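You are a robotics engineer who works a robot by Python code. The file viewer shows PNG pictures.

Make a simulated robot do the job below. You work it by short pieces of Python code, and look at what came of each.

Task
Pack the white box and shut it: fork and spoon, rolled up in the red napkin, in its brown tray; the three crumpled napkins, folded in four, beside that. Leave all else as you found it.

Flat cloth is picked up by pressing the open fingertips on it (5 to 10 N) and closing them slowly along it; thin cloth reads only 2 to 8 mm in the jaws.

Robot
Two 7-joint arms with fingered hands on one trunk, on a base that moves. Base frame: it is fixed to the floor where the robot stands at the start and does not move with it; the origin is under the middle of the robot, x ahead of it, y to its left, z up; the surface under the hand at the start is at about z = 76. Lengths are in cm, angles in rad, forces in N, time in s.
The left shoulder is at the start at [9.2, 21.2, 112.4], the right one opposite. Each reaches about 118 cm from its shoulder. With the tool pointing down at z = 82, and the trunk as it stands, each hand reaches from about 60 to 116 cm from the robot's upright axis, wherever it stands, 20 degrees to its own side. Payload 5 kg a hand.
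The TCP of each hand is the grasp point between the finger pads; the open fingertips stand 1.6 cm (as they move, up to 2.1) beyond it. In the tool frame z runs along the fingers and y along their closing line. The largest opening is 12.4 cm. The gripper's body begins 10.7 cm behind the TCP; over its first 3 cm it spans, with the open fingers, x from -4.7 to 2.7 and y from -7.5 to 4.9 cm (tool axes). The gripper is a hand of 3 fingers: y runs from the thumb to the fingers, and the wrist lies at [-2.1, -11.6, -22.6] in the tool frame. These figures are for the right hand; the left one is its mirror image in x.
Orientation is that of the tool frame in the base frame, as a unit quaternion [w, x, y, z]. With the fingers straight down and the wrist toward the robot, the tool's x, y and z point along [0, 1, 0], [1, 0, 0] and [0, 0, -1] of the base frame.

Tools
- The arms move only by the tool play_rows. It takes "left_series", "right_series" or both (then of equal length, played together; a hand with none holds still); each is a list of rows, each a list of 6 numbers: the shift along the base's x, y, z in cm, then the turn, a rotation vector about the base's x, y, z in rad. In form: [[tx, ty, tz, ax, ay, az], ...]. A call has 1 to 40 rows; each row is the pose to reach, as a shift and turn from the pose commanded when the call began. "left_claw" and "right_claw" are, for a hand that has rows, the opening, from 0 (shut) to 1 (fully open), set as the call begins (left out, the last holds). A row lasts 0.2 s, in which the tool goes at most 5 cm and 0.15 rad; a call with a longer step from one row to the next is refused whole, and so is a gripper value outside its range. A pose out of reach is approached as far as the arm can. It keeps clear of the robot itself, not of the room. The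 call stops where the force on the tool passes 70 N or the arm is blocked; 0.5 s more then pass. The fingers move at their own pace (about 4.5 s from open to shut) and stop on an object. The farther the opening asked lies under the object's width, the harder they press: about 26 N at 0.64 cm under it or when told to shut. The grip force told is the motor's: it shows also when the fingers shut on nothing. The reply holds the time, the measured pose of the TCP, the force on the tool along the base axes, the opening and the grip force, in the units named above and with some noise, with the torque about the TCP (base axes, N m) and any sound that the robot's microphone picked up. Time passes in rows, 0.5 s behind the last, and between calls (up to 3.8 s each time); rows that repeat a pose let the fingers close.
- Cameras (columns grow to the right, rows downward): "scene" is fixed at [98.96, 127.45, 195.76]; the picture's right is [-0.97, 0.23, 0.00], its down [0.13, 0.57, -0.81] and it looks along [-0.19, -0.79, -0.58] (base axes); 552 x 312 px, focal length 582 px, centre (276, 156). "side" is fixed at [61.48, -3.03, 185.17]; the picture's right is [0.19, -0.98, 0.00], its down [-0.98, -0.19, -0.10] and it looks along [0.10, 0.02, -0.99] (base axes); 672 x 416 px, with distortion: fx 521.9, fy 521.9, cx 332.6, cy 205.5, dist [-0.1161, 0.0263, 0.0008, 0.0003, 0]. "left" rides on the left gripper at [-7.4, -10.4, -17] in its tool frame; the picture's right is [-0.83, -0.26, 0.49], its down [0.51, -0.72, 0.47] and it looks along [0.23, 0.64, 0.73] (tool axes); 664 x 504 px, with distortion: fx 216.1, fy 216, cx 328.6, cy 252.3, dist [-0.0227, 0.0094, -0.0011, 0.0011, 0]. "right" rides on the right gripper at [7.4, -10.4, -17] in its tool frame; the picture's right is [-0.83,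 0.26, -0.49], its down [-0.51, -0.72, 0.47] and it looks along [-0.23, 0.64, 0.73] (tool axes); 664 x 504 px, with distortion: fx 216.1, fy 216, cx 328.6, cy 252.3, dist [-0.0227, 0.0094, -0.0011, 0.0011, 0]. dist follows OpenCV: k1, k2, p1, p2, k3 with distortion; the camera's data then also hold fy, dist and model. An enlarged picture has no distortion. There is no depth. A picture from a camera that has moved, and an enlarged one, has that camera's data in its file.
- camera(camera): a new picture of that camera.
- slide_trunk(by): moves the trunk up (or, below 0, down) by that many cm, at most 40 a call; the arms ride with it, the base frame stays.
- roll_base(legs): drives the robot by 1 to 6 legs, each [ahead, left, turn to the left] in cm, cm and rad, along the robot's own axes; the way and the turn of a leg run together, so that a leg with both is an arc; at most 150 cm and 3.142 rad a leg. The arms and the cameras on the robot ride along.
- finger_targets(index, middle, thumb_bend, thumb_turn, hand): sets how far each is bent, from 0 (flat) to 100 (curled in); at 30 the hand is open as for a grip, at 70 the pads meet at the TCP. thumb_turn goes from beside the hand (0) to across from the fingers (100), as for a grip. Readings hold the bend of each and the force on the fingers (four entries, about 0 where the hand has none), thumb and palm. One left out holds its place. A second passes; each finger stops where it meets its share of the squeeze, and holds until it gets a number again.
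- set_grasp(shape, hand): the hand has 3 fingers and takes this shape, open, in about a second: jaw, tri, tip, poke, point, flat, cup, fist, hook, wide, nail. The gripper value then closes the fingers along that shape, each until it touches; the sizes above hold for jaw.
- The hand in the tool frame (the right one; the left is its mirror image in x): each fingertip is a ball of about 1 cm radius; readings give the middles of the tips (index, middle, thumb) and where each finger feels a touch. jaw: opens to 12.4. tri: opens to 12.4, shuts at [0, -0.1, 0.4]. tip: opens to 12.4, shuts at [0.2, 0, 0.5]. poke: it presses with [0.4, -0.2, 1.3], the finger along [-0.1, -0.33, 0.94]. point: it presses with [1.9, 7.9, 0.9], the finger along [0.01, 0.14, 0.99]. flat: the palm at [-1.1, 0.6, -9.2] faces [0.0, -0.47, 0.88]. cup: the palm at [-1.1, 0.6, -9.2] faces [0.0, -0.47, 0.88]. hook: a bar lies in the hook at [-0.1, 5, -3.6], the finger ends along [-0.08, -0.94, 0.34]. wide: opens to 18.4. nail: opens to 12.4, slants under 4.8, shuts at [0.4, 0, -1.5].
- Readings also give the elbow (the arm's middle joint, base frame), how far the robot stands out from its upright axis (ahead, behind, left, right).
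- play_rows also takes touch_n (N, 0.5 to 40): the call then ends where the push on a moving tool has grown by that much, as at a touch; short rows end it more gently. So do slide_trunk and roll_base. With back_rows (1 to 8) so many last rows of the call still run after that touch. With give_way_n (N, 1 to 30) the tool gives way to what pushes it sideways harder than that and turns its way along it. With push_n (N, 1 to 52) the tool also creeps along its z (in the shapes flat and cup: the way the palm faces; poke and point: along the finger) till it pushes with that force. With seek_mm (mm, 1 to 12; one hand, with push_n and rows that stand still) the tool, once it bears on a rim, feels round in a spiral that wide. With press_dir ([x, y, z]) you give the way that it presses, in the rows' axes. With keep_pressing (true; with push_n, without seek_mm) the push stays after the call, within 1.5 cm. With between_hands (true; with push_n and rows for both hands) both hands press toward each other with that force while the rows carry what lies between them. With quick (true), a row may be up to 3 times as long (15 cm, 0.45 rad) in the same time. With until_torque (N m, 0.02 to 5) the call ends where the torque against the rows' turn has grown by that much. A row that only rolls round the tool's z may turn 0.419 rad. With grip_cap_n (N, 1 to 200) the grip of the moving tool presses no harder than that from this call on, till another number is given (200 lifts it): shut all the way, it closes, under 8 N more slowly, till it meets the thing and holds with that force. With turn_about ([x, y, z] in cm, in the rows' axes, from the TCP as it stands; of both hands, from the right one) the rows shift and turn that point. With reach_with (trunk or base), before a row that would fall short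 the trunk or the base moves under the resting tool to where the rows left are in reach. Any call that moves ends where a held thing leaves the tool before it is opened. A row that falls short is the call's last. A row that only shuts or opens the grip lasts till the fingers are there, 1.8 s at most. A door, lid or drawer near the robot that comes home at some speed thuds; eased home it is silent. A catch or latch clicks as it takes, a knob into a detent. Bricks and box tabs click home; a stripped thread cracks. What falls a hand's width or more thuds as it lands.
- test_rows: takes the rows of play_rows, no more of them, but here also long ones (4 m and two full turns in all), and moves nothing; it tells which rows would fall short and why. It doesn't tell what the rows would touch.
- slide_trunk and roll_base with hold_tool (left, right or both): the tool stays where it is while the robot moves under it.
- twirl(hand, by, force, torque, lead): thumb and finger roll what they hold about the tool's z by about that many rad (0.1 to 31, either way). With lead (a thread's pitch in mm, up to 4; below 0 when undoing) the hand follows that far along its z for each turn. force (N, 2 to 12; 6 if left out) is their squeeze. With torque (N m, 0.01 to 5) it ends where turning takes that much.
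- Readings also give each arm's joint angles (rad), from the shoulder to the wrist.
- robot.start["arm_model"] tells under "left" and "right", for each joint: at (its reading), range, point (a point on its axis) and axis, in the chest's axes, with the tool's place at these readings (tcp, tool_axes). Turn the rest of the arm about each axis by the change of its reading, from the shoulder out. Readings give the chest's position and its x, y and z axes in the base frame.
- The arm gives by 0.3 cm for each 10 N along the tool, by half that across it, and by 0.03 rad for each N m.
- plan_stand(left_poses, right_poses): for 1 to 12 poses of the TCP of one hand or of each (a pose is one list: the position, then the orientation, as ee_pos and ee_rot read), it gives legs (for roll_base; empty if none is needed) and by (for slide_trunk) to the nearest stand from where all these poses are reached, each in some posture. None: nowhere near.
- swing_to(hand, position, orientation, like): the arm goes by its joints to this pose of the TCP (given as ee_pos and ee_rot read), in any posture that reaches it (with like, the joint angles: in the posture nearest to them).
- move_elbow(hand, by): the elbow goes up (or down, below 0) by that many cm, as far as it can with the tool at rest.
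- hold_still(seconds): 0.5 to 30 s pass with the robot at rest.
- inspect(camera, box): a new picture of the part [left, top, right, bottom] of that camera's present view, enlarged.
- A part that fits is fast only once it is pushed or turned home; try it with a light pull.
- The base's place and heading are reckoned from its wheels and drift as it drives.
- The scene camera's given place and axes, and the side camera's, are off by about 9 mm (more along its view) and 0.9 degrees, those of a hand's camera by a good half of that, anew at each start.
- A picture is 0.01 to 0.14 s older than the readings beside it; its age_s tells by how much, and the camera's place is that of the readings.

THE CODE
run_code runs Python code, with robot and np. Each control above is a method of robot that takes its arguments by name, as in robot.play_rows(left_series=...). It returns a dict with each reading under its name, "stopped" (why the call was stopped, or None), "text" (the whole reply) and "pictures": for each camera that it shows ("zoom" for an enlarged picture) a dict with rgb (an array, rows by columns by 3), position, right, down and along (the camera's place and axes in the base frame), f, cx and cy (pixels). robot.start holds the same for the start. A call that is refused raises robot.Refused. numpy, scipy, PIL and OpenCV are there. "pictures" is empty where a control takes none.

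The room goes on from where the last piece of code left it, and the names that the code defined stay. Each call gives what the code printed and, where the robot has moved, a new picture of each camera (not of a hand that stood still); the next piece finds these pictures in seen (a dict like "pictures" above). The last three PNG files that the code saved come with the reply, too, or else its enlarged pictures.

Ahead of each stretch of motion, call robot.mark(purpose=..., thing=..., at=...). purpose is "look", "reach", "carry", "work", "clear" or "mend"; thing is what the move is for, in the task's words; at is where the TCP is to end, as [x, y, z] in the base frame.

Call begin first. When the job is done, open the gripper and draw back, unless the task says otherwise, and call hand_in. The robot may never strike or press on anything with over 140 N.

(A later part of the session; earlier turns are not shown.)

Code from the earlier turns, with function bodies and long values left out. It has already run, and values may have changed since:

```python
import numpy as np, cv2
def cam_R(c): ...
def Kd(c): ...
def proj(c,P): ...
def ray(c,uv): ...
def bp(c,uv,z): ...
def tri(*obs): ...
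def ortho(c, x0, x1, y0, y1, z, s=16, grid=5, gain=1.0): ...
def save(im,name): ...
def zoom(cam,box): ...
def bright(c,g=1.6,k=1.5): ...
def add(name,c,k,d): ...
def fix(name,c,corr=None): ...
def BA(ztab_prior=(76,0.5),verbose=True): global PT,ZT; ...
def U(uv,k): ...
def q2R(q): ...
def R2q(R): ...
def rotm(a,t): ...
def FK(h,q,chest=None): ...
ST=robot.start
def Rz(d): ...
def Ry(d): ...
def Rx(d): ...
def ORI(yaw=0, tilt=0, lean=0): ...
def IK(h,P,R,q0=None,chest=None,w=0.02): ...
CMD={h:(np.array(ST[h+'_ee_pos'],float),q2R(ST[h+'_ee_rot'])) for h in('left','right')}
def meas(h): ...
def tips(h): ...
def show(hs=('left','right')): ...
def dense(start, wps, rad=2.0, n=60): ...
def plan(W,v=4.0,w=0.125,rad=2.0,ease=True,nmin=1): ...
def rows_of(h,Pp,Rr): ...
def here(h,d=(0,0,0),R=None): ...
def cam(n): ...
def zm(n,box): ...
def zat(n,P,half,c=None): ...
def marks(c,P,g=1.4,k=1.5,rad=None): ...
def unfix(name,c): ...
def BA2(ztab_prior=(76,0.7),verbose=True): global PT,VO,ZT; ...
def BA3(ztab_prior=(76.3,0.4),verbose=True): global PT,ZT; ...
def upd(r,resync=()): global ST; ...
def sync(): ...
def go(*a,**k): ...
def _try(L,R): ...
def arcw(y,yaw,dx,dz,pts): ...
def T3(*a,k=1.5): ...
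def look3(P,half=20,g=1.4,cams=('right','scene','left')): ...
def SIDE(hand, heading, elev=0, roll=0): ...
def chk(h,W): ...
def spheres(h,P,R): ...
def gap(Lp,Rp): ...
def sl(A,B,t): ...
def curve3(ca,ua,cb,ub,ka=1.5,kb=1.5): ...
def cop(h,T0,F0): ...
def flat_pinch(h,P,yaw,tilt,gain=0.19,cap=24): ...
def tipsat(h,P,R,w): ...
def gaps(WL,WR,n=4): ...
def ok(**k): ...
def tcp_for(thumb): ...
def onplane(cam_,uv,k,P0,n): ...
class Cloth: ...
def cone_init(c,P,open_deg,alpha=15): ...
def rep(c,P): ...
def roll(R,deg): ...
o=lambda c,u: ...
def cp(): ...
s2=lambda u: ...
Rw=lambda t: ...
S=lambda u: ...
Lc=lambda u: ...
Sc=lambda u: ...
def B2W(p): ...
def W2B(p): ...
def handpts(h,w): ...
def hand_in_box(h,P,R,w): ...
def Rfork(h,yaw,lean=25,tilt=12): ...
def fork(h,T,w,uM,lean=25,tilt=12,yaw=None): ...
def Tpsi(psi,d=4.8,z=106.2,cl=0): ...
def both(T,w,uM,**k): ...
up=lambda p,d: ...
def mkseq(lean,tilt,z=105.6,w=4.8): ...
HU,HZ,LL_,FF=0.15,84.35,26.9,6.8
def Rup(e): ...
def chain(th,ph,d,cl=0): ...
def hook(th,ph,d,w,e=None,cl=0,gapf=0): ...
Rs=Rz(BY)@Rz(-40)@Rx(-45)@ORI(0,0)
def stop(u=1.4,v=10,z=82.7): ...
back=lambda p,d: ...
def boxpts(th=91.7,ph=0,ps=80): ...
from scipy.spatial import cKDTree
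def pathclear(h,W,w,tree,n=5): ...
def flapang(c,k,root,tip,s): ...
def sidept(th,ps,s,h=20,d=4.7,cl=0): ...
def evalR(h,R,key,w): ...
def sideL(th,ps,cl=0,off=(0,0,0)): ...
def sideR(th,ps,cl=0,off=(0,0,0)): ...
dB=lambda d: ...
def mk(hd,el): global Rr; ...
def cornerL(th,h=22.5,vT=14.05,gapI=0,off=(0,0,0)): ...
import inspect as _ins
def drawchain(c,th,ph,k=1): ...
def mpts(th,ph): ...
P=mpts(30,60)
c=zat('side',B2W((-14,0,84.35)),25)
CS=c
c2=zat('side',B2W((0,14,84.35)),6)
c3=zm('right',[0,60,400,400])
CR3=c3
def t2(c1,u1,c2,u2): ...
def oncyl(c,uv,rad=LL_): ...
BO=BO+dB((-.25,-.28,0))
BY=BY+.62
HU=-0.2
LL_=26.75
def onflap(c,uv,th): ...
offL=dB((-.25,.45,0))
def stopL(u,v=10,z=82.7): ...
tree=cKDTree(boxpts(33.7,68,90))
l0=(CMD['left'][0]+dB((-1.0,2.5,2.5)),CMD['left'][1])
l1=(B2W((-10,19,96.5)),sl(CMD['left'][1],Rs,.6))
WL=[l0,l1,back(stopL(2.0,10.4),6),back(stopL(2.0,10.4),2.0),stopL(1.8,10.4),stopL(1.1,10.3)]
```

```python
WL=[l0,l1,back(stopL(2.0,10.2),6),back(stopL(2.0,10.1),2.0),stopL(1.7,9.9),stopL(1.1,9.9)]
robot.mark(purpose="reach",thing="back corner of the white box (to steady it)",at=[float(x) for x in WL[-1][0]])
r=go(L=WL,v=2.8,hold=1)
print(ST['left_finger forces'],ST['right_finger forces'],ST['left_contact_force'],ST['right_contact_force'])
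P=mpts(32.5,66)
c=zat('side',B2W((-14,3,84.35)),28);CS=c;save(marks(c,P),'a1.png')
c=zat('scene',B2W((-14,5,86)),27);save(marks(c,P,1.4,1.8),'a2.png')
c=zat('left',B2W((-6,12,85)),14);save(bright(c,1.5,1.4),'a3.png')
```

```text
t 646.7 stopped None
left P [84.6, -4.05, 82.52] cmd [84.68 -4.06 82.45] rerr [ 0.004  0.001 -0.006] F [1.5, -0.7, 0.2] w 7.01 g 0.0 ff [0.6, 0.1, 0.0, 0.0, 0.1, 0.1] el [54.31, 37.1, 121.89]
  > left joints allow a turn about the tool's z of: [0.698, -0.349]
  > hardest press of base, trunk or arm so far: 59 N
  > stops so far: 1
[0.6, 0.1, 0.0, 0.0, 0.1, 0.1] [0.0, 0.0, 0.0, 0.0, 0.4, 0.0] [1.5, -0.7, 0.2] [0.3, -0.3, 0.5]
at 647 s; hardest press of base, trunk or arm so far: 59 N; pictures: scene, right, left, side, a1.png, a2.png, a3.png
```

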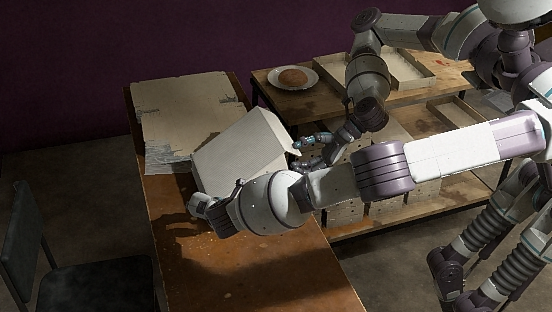

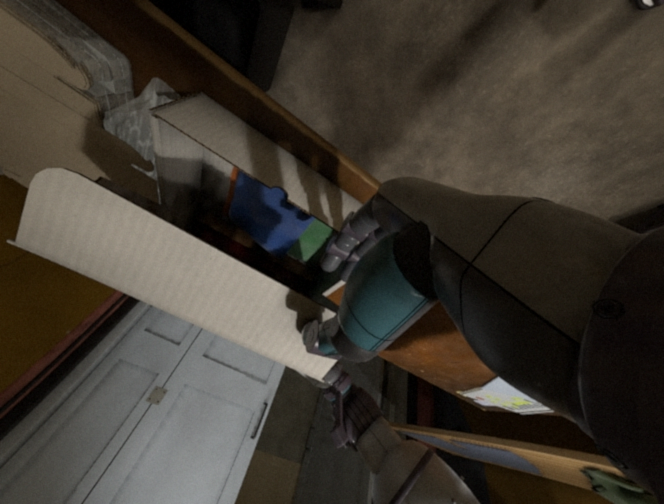

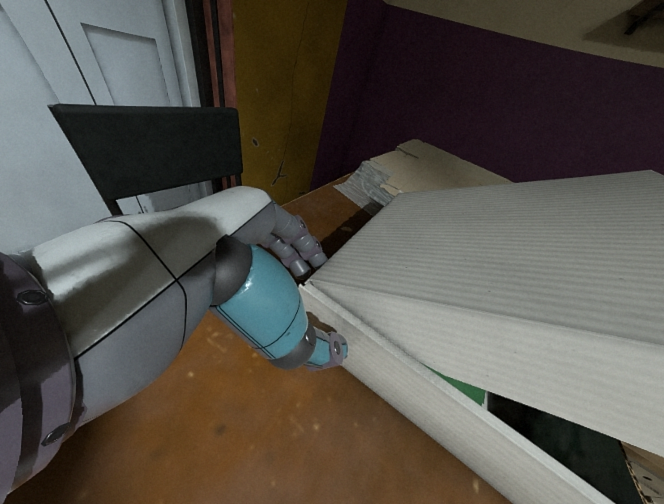

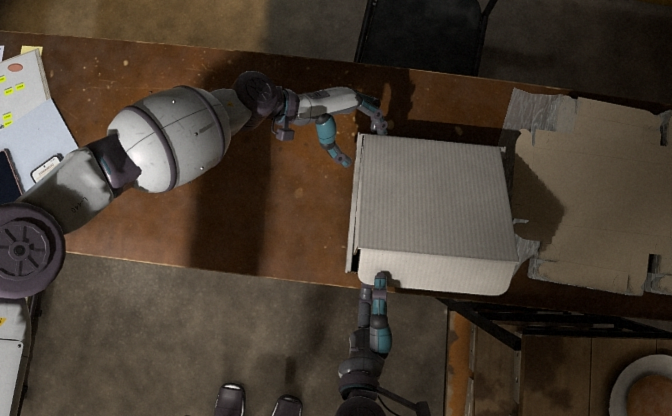

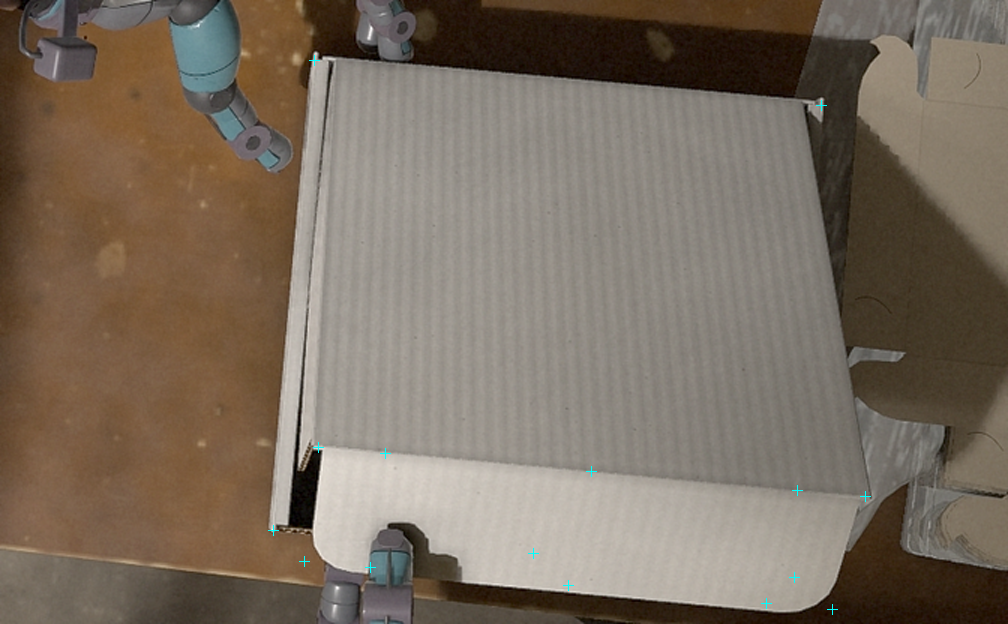

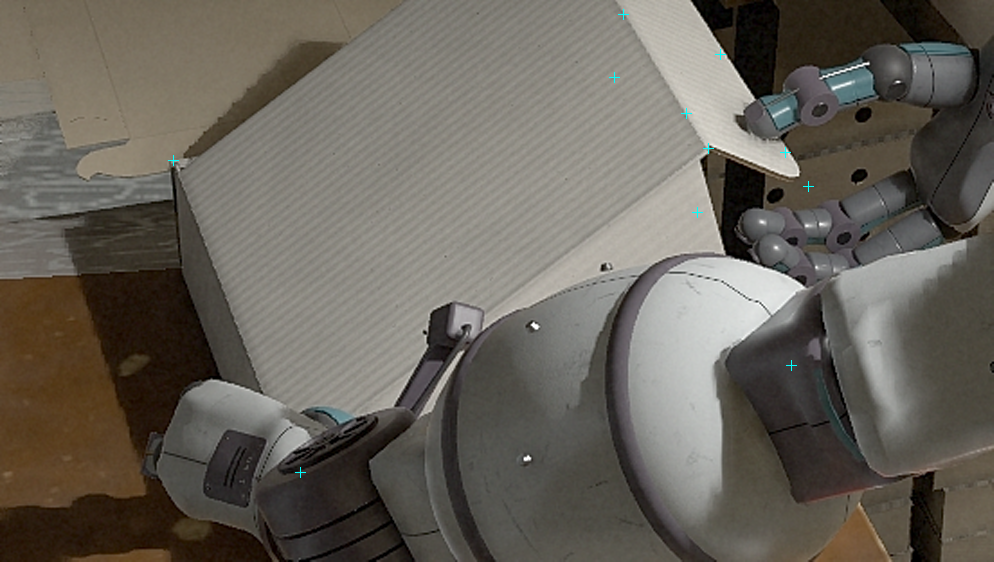

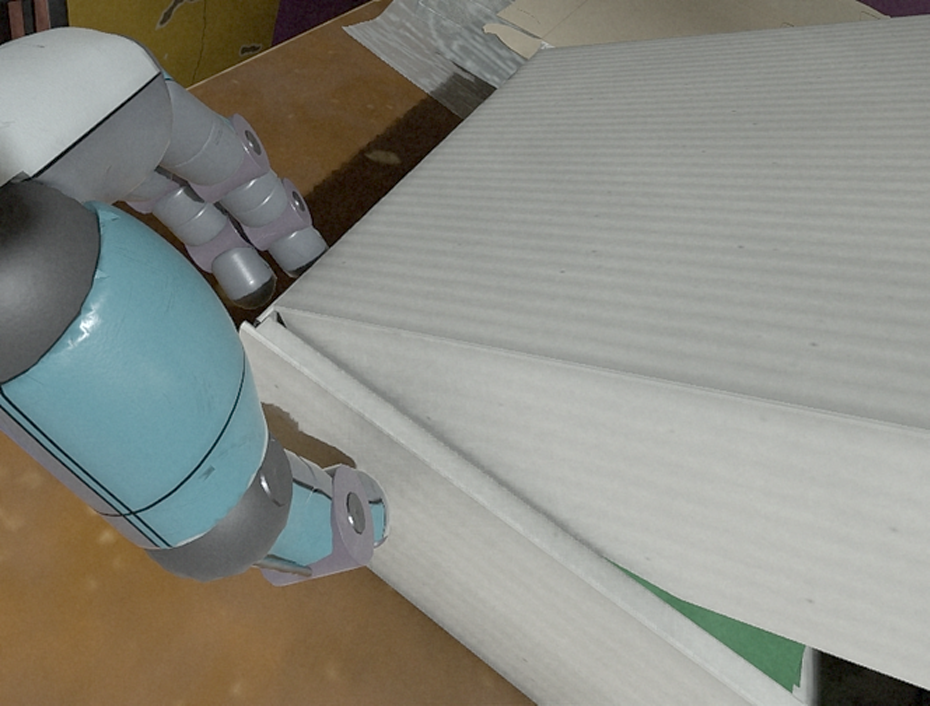

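```python
VT=9.2
print([W2B(t).round(2) for t in tips('right')],chain(32.5,63,4.5)[0])
seq=[(30.5,82,4.1,-9),(26.5,97,3.7,-19),(21,104,3.5,-24),(16.8,105,3.45,-26)]
HK=[hook(th,ph,d,5.5,e)[0] for th,ph,d,e in seq]
def rep(seq,HK):
    for (th,ph,d,e),p in zip(seq,HK):
        tr=cKDTree(boxpts(th,ph,90));H=hand_in_box('right',*p,5.5)
        cl={k:round(float(tr.query(c)[0]-r-.17),1) for k,(c,r) in H.items()}
        print((th,ph,d,e),'T',H['T'][0].round(2),'tip',chain(th,ph,d)[2].round(2),sorted(cl.items(),key=lambda x:x[1])[:5],'low',min((round(c[2]-r,1),k,round(c[0],1)) for k,(c,r) in H.items()))
rep(seq,HK)
seq2=[(13.5,104,3.4,-27),(10.5,101,3.35,-28)];HK2=[hook(th,ph,d,5.5,e)[0] for th,ph,d,e in seq2];rep(seq2,HK2)
ok(R=HK+HK2);chk('right',HK+HK2)
```

```text
[array([-27.15,   8.41,  89.4 ]), array([-27.12,  10.77,  89.45]), array([-27.34,   9.19,  97.03])] [-27.23187228  97.44694801]
(30.5, 82, 4.1, -9) T [-26.72   9.2   95.45] tip [-27.48  92.6 ] [('T', 0.0), ('Md', 1.9), ('Tip', 2.3), ('Id', 2.5), ('I', 2.6)] low (np.float64(85.1), 'Mp', np.float64(-31.7))
(26.5, 97, 3.7, -19) T [-26.48   9.2   93.19] tip [-26.41  89.88] [('T', 0.0), ('I', 1.2), ('M', 1.2), ('Tip', 1.9), ('Md', 2.1)] low (np.float64(83.8), 'Mp', np.float64(-33.0))
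(21, 104, 3.5, -24) T [-26.76   9.2   90.61] tip [-26.    87.19] [('T', 0.0), ('Tip', 1.3), ('I', 1.3), ('M', 1.3), ('Id', 2.7)] low (np.float64(81.7), 'Md', np.float64(-31.6))
(16.8, 105, 3.45, -26) T [-27.09   9.2   88.67] tip [-26.02  85.28] [('T', 0.0), ('Tip', 1.1), ('I', 1.9), ('M', 1.9), ('Id', 3.3)] low (np.float64(80.0), 'Md', np.float64(-32.2))
(13.5, 104, 3.4, -27) T [-27.35   9.2   87.18] tip [-26.15  83.79] [('T', 0.0), ('Tip', 0.9), ('I', 2.2), ('M', 2.3), ('Id', 3.7)] low (np.float64(78.6), 'Md', np.float64(-32.6))
(10.5, 101, 3.35, -28) T [-27.64   9.2   85.86] tip [-26.44  82.43] [('T', 0.0), ('Tip', 0.9), ('I', 2.7), ('M', 2.7), ('Tm', 3.9)] low (np.float64(77.4), 'Md', np.float64(-33.0))
6 rows: every row is in reach
right [ 59.6 -11.7  91.8] [ 1.37  1.21 -1.45  2.46  0.3  -1.2  -1.78] 0.0 [[23.0, -53.0, 114.0], [39.0, -12.0, 107.0]]
right [ 59.2 -11.8  89.8] [ 1.43  1.18 -1.44  2.42  0.54 -1.25 -1.87] 0.0 [[25.0, -52.0, 114.0], [42.0, -12.0, 108.0]]
right [ 58.6 -11.8  87.4] [ 1.43  1.16 -1.45  2.39  0.62 -1.26 -1.91] 0.0 [[26.0, -52.0, 114.0], [43.0, -12.0, 107.0]]
right [ 58.2 -11.9  85.5] [ 1.41  1.15 -1.47  2.37  0.63 -1.25 -1.91] 0.0 [[26.0, -52.0, 113.0], [43.0, -11.0, 106.0]]
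right [ 57.9 -11.9  84. ] [ 1.4   1.15 -1.48  2.35  0.63 -1.24 -1.91] 0.0 [[26.0, -51.0, 113.0], [43.0, -11.0, 105.0]]
right [ 57.6 -12.   82.8] [ 1.39  1.14 -1.49  2.34  0.63 -1.24 -1.92] 0.0 [[26.0, -51.0, 113.0], [43.0, -11.0, 104.0]]
at 647 s; hardest press of base, trunk or arm so far: 59 N; pictures: scene, side
```

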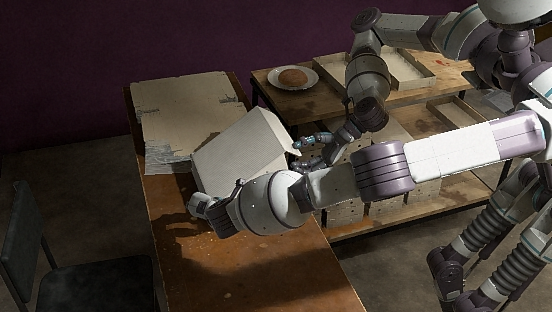

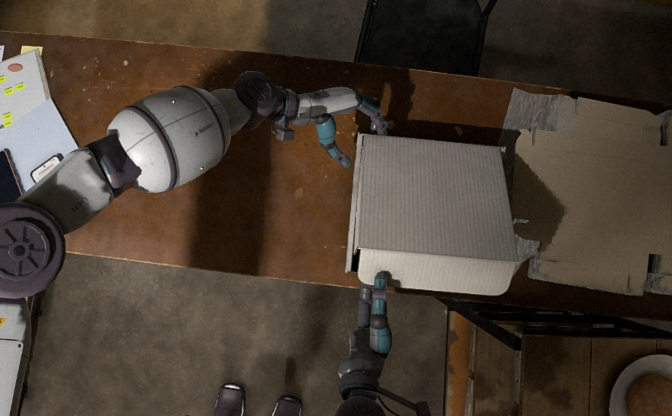

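```python
robot.mark(purpose="work",thing="front flap of the white box",at=[float(x) for x in HK[2][0]])
r=go(R=HK[:3],v=1.0,w=0.07,hold=1)
print(ST['left_finger forces'],ST['right_finger forces'],ST['left_contact_force'],ST['right_contact_force'],[W2B(t).round(2) for t in tips('right')])
P=mpts(21,104)
c=zat('side',B2W((-20,3,84.35)),22);CS=c;save(marks(c,P),'a1.png')
c=zat('scene',B2W((-24,5,86)),18);save(marks(c,P,1.4,1.8),'a2.png')
c=zat('right',B2W((-26,0,87)),20);CR3=c;save(marks(c,P,1.7),'a3.png')
```

```text
t 649.9 stopped None
right P [58.48, -11.94, 87.39] cmd [ 58.65 -11.84  87.36] rerr [ 0.003 -0.003 -0.001] F [-3.9, -0.6, 2.4] w 5.25 g 0.0 ff [0.1, 0.0, 0.0, 0.0, 4.7, 0.1] el [25.3, -51.9, 113.8]
  > right joints allow a turn about the tool's z of: [3.316, -1.571]
  > hardest press of base, trunk or arm so far: 59 N
  > stops so far: 1
[2.6, 0.0, 0.1, 0.1, 0.0, 0.0] [0.1, 0.0, 0.0, 0.0, 4.7, 0.1] [3.6, -1.2, -0.6] [-3.9, -0.6, 2.4] [array([-29.93,   8.35,  83.75]), array([-29.92,  10.71,  83.81]), array([-26.97,   9.1 ,  90.68])]
at 650 s; hardest press of base, trunk or arm so far: 59 N; pictures: scene, right, side, a1.png, a2.png, a3.png
```

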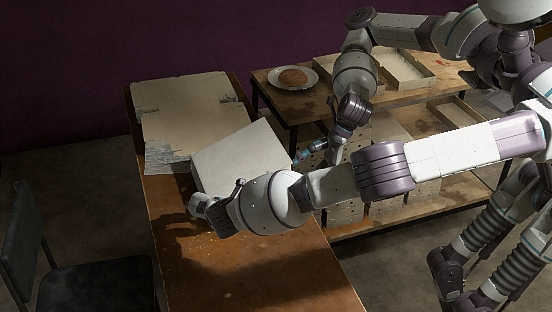

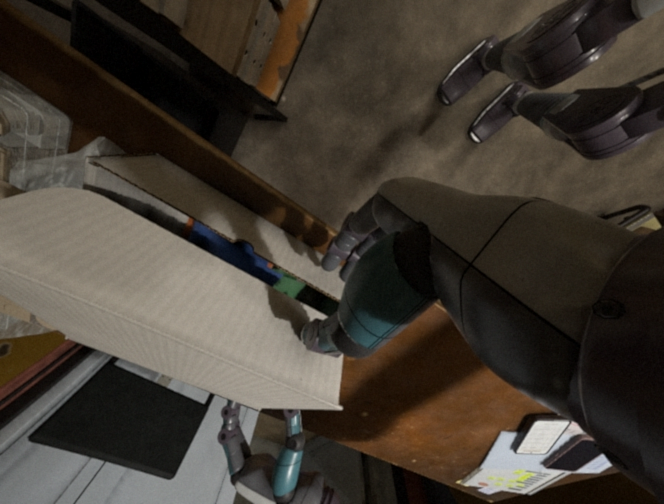

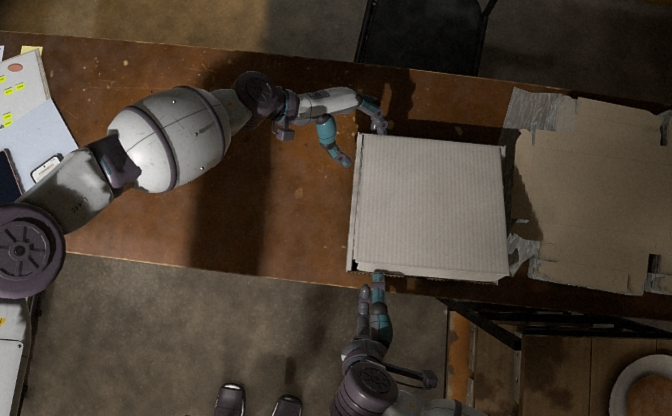

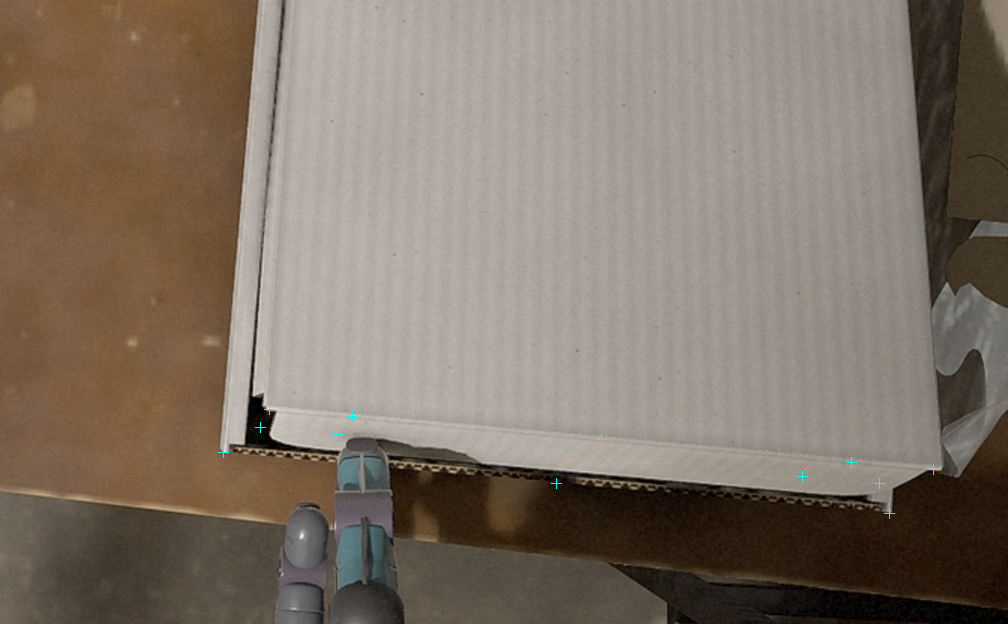

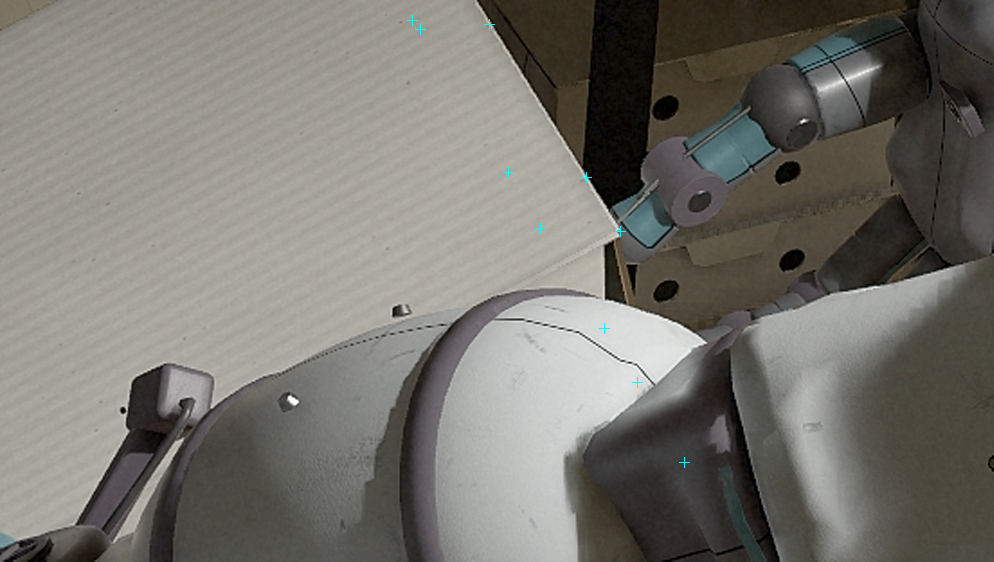

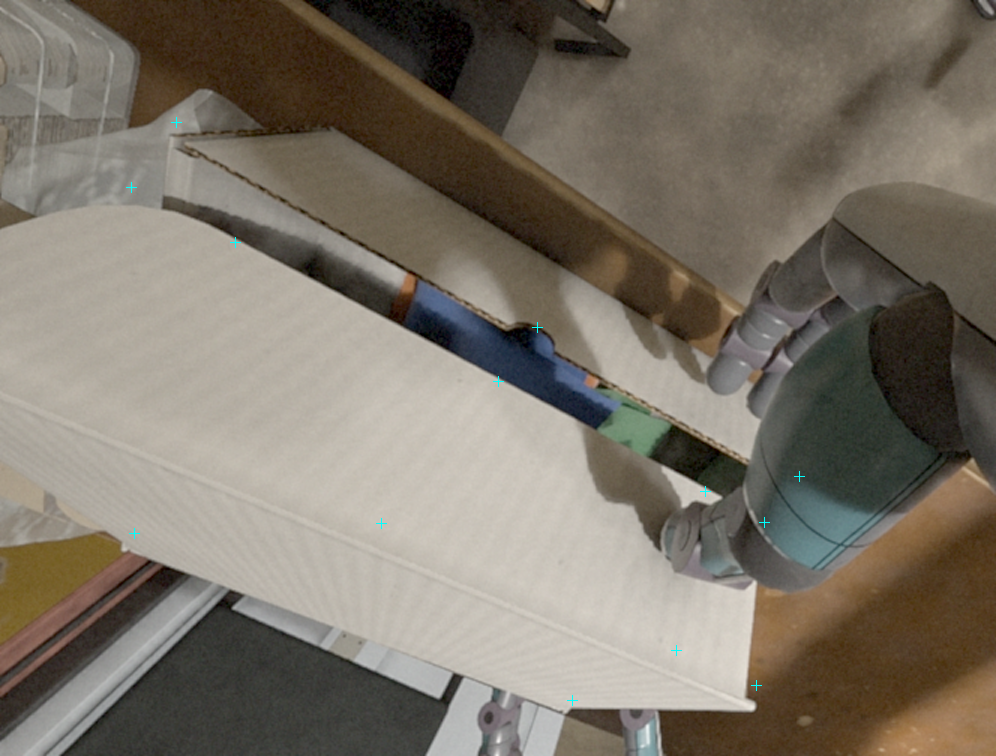

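```python
ex=dB((.42,0,0))
a=up(hook(19.2,104.5,3.47,5.5,-25)[0],ex);b=up(HK[3],ex)
robot.mark(purpose="work",thing="front flap of the white box",at=[float(x) for x in b[0]])
r=go(R=[a,b],v=0.7,w=0.07,hold=1)
print(ST['left_finger forces'],ST['right_finger forces'],ST['left_contact_force'],ST['right_contact_force'],[W2B(t).round(2) for t in tips('right')])
P=mpts(16.8,105)
c=zat('side',B2W((-24,0,84.35)),18);CS=c;save(marks(c,P),'a1.png')
c=zat('right',B2W((-26,0,86)),20);CR3=c;save(marks(c,P,1.7),'a3.png')
```

```text
t 651.5 stopped None
right P [58.49, -11.94, 85.52] cmd [ 58.63 -11.84  85.5 ] rerr [-0.003 -0.008 -0.003] F [-4.0, -1.3, 2.4] w 5.41 g 0.0 ff [0.1, 0.1, 0.0, 0.1, 4.5, 0.0] el [25.81, -51.51, 113.08]
  > right joints allow a turn about the tool's z of: [3.316, -1.745]
  > hardest press of base, trunk or arm so far: 59 N
  > stops so far: 1
[4.0, 0.1, 0.1, 0.1, 0.1, 0.0] [0.1, 0.1, 0.0, 0.1, 4.5, 0.0] [4.9, -0.5, -0.3] [-4.0, -1.3, 2.4] [array([-30.04,   8.33,  81.92]), array([-30.02,  10.69,  81.97]), array([-26.83,   9.22,  88.85])]
at 652 s; hardest press of base, trunk or arm so far: 59 N; pictures: scene, right, side, a1.png, a3.png
```

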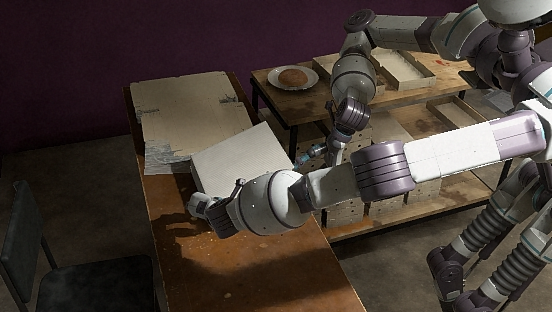

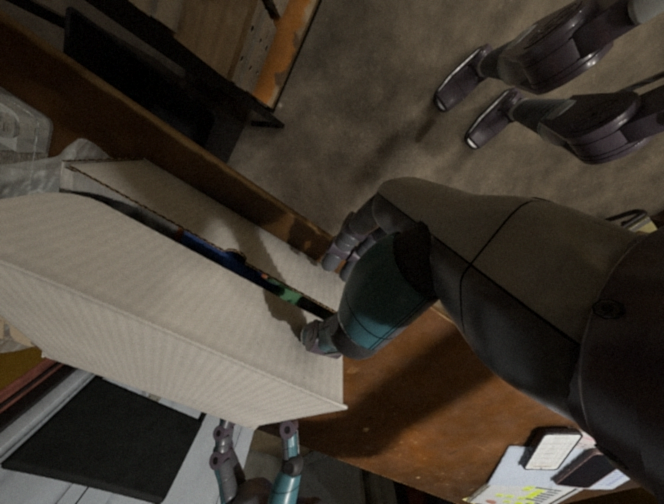

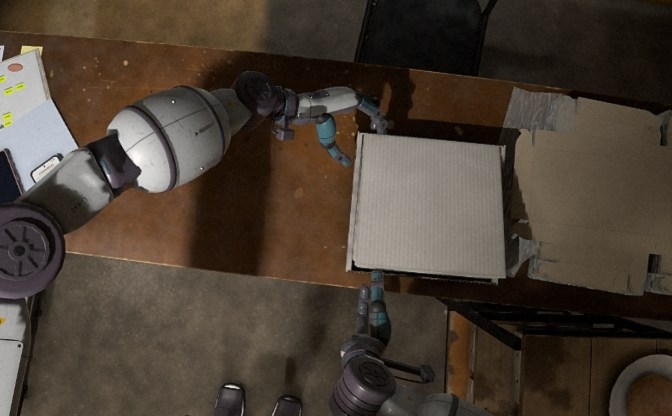

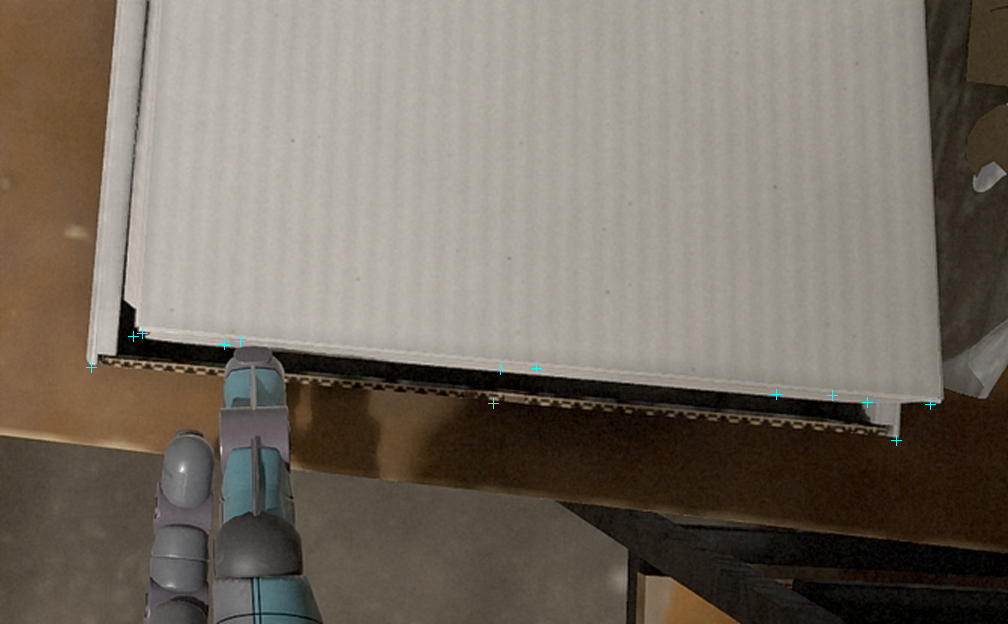

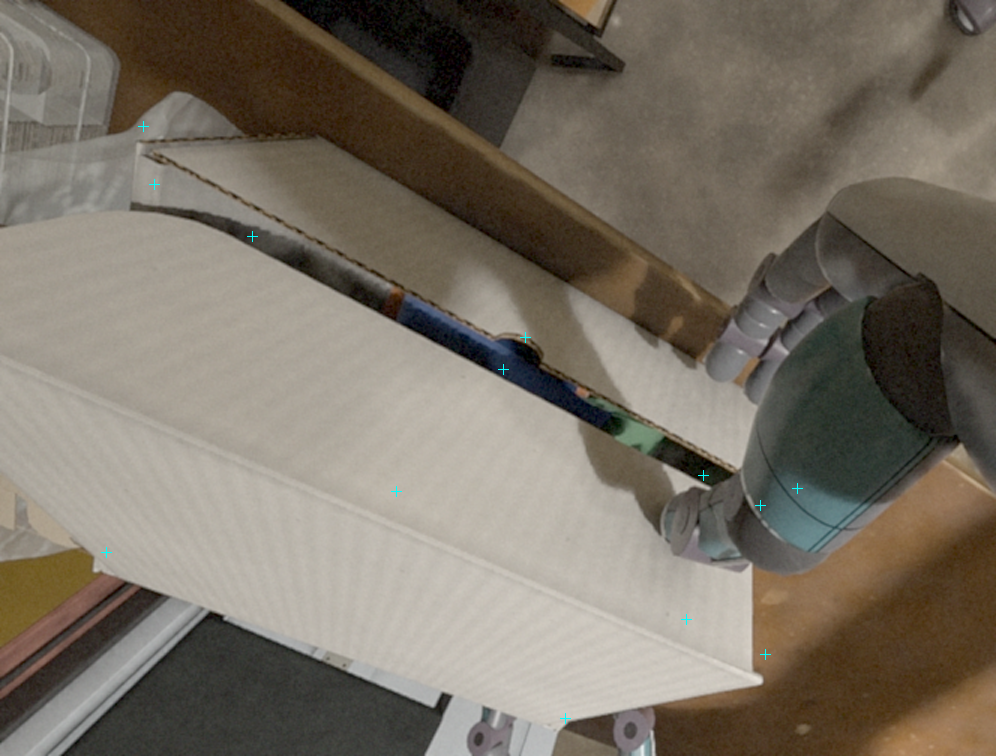

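```python
a=up(HK2[0],dB((.42,0,0)));b=up(HK2[1],dB((.3,0,-.15)))
robot.mark(purpose="work",thing="front flap of the white box",at=[float(x) for x in b[0]])
r=go(R=[a,b],v=0.8,w=0.07,hold=1)
print(ST['left_finger forces'],ST['right_finger forces'],ST['left_contact_force'],ST['right_contact_force'],[W2B(t).round(2) for t in tips('right')],ST['right_touch'])
P=mpts(10.5,102)
c=zat('side',B2W((-24,0,84.35)),18);CS=c;save(marks(c,P),'a1.png')
c=zat('left',B2W((-16,12,85)),14);save(bright(c,1.5,1.4),'a2.png')
c=zat('right',B2W((-26,0,85)),20);CR3=c;save(marks(c,P,1.7),'a3.png')
```

```text
t 652.9 stopped None
right P [57.78, -11.99, 82.59] cmd [ 57.85 -11.93  82.61] rerr [ 0.004 -0.006 -0.002] F [-1.9, -0.5, 1.4] w 5.44 g 0.0 ff [0.0, 0.0, 0.0, 0.0, 2.3, 0.0] el [25.81, -51.3, 112.59]
  > right joints allow a turn about the tool's z of: [3.491, -1.745]
  > hardest press of base, trunk or arm so far: 59 N
  > stops so far: 1
[2.8, 0.0, 0.0, 0.0, 0.1, 0.1] [0.0, 0.0, 0.0, 0.0, 2.3, 0.0] [3.9, -0.4, -1.0] [-1.9, -0.5, 1.4] [array([-30.88,   8.39,  79.03]), array([-30.86,  10.75,  79.09]), array([-27.43,   9.27,  85.81])] [None, None, [0.41, -4.39, 1.58]]
at 653 s; hardest press of base, trunk or arm so far: 59 N; pictures: scene, right, side, a1.png, a2.png, a3.png
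```

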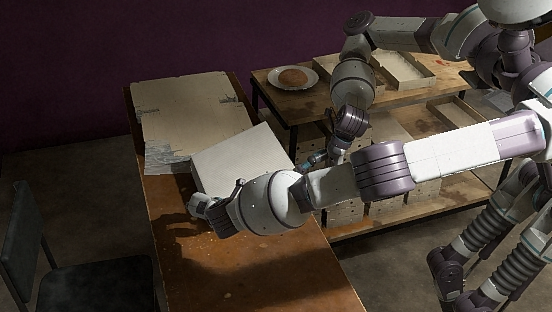

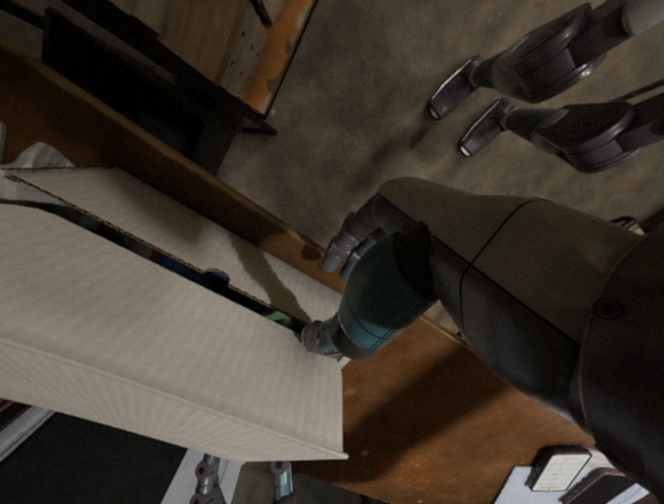

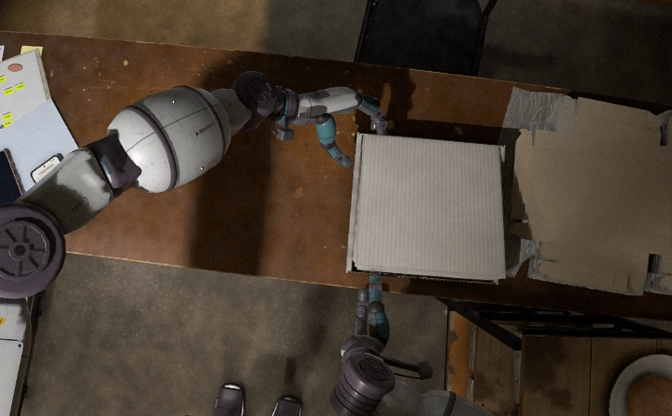

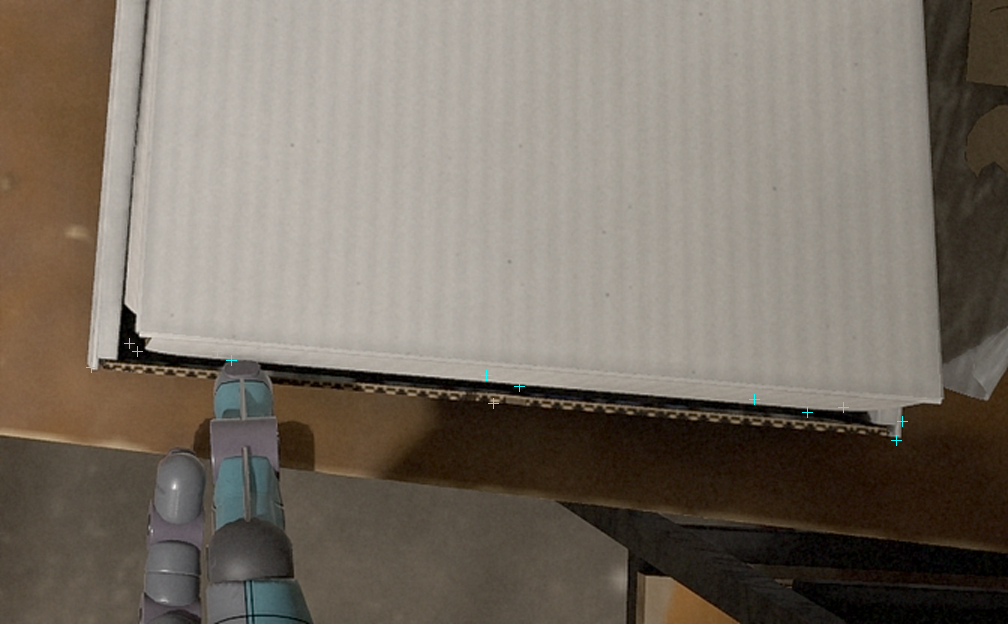

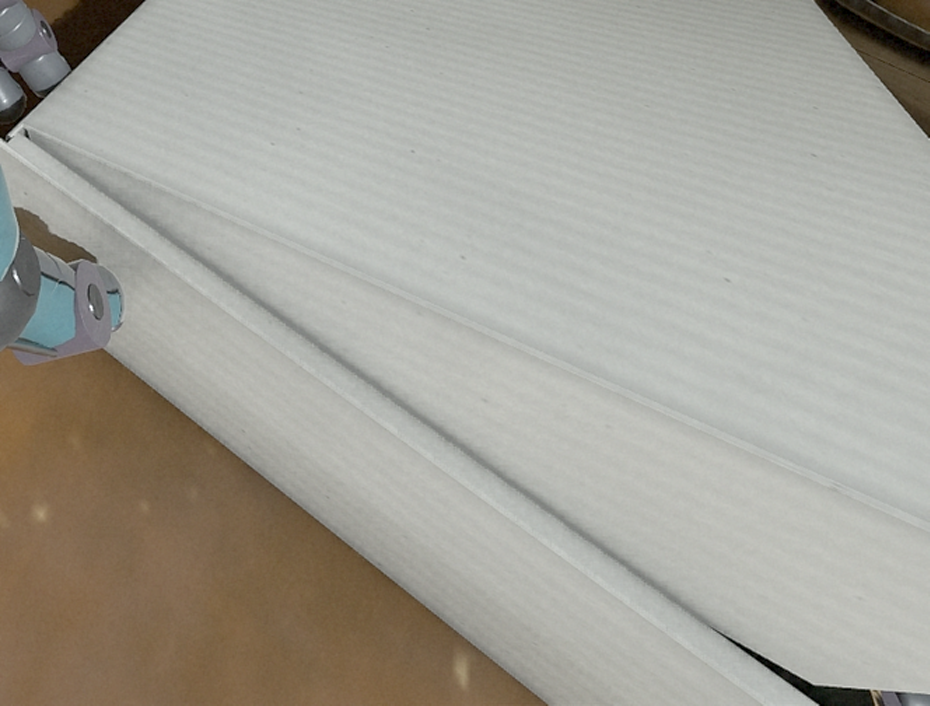

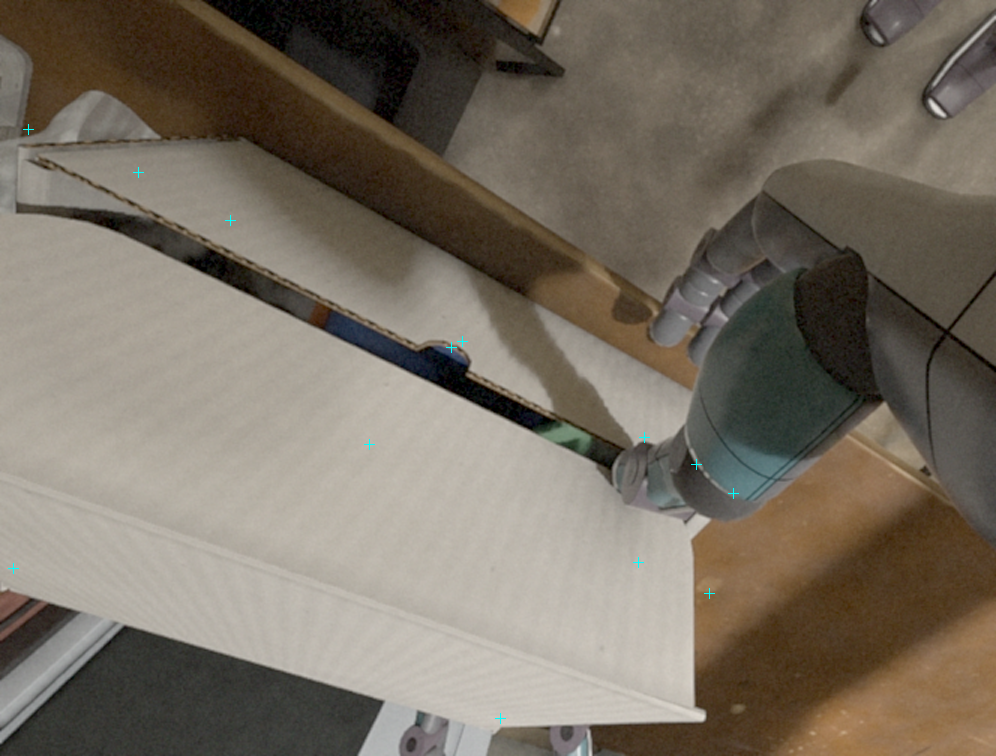

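```python
c1=zm('right',[230,270,380,384]);save(bright(c1,1.8,1.5),'a1.png')
c2=zat('side',B2W((-26.5,10,85)),6);save(bright(c2,1.5,1.5),'a2.png')
c3=zm('left',[500,370,664,504]);save(bright(c3,1.5,1.5),'a3.png')
print(W2B(np.array(c1['position'])),W2B(np.array(c2['position'])),W2B(np.array(c3['position'])))
print([ (proj(c1,t)[0]*1.5).round() for t in tips('right')], c1['f']*1.5/np.linalg.norm(tips('right')[2]-c1['position']))
```

```text
[-39.62769975   2.4459095   99.45742062] [-24.78252203  17.63249911 185.18321892] [ -5.57332517  25.93228386 100.07839419]
[array([660., -59.]), array([777.,  15.]), array([566., 412.])] 72.22483978155488
at 653 s; hardest press of base, trunk or arm so far: 59 N; pictures: a1.png, a2.png, a3.png
```

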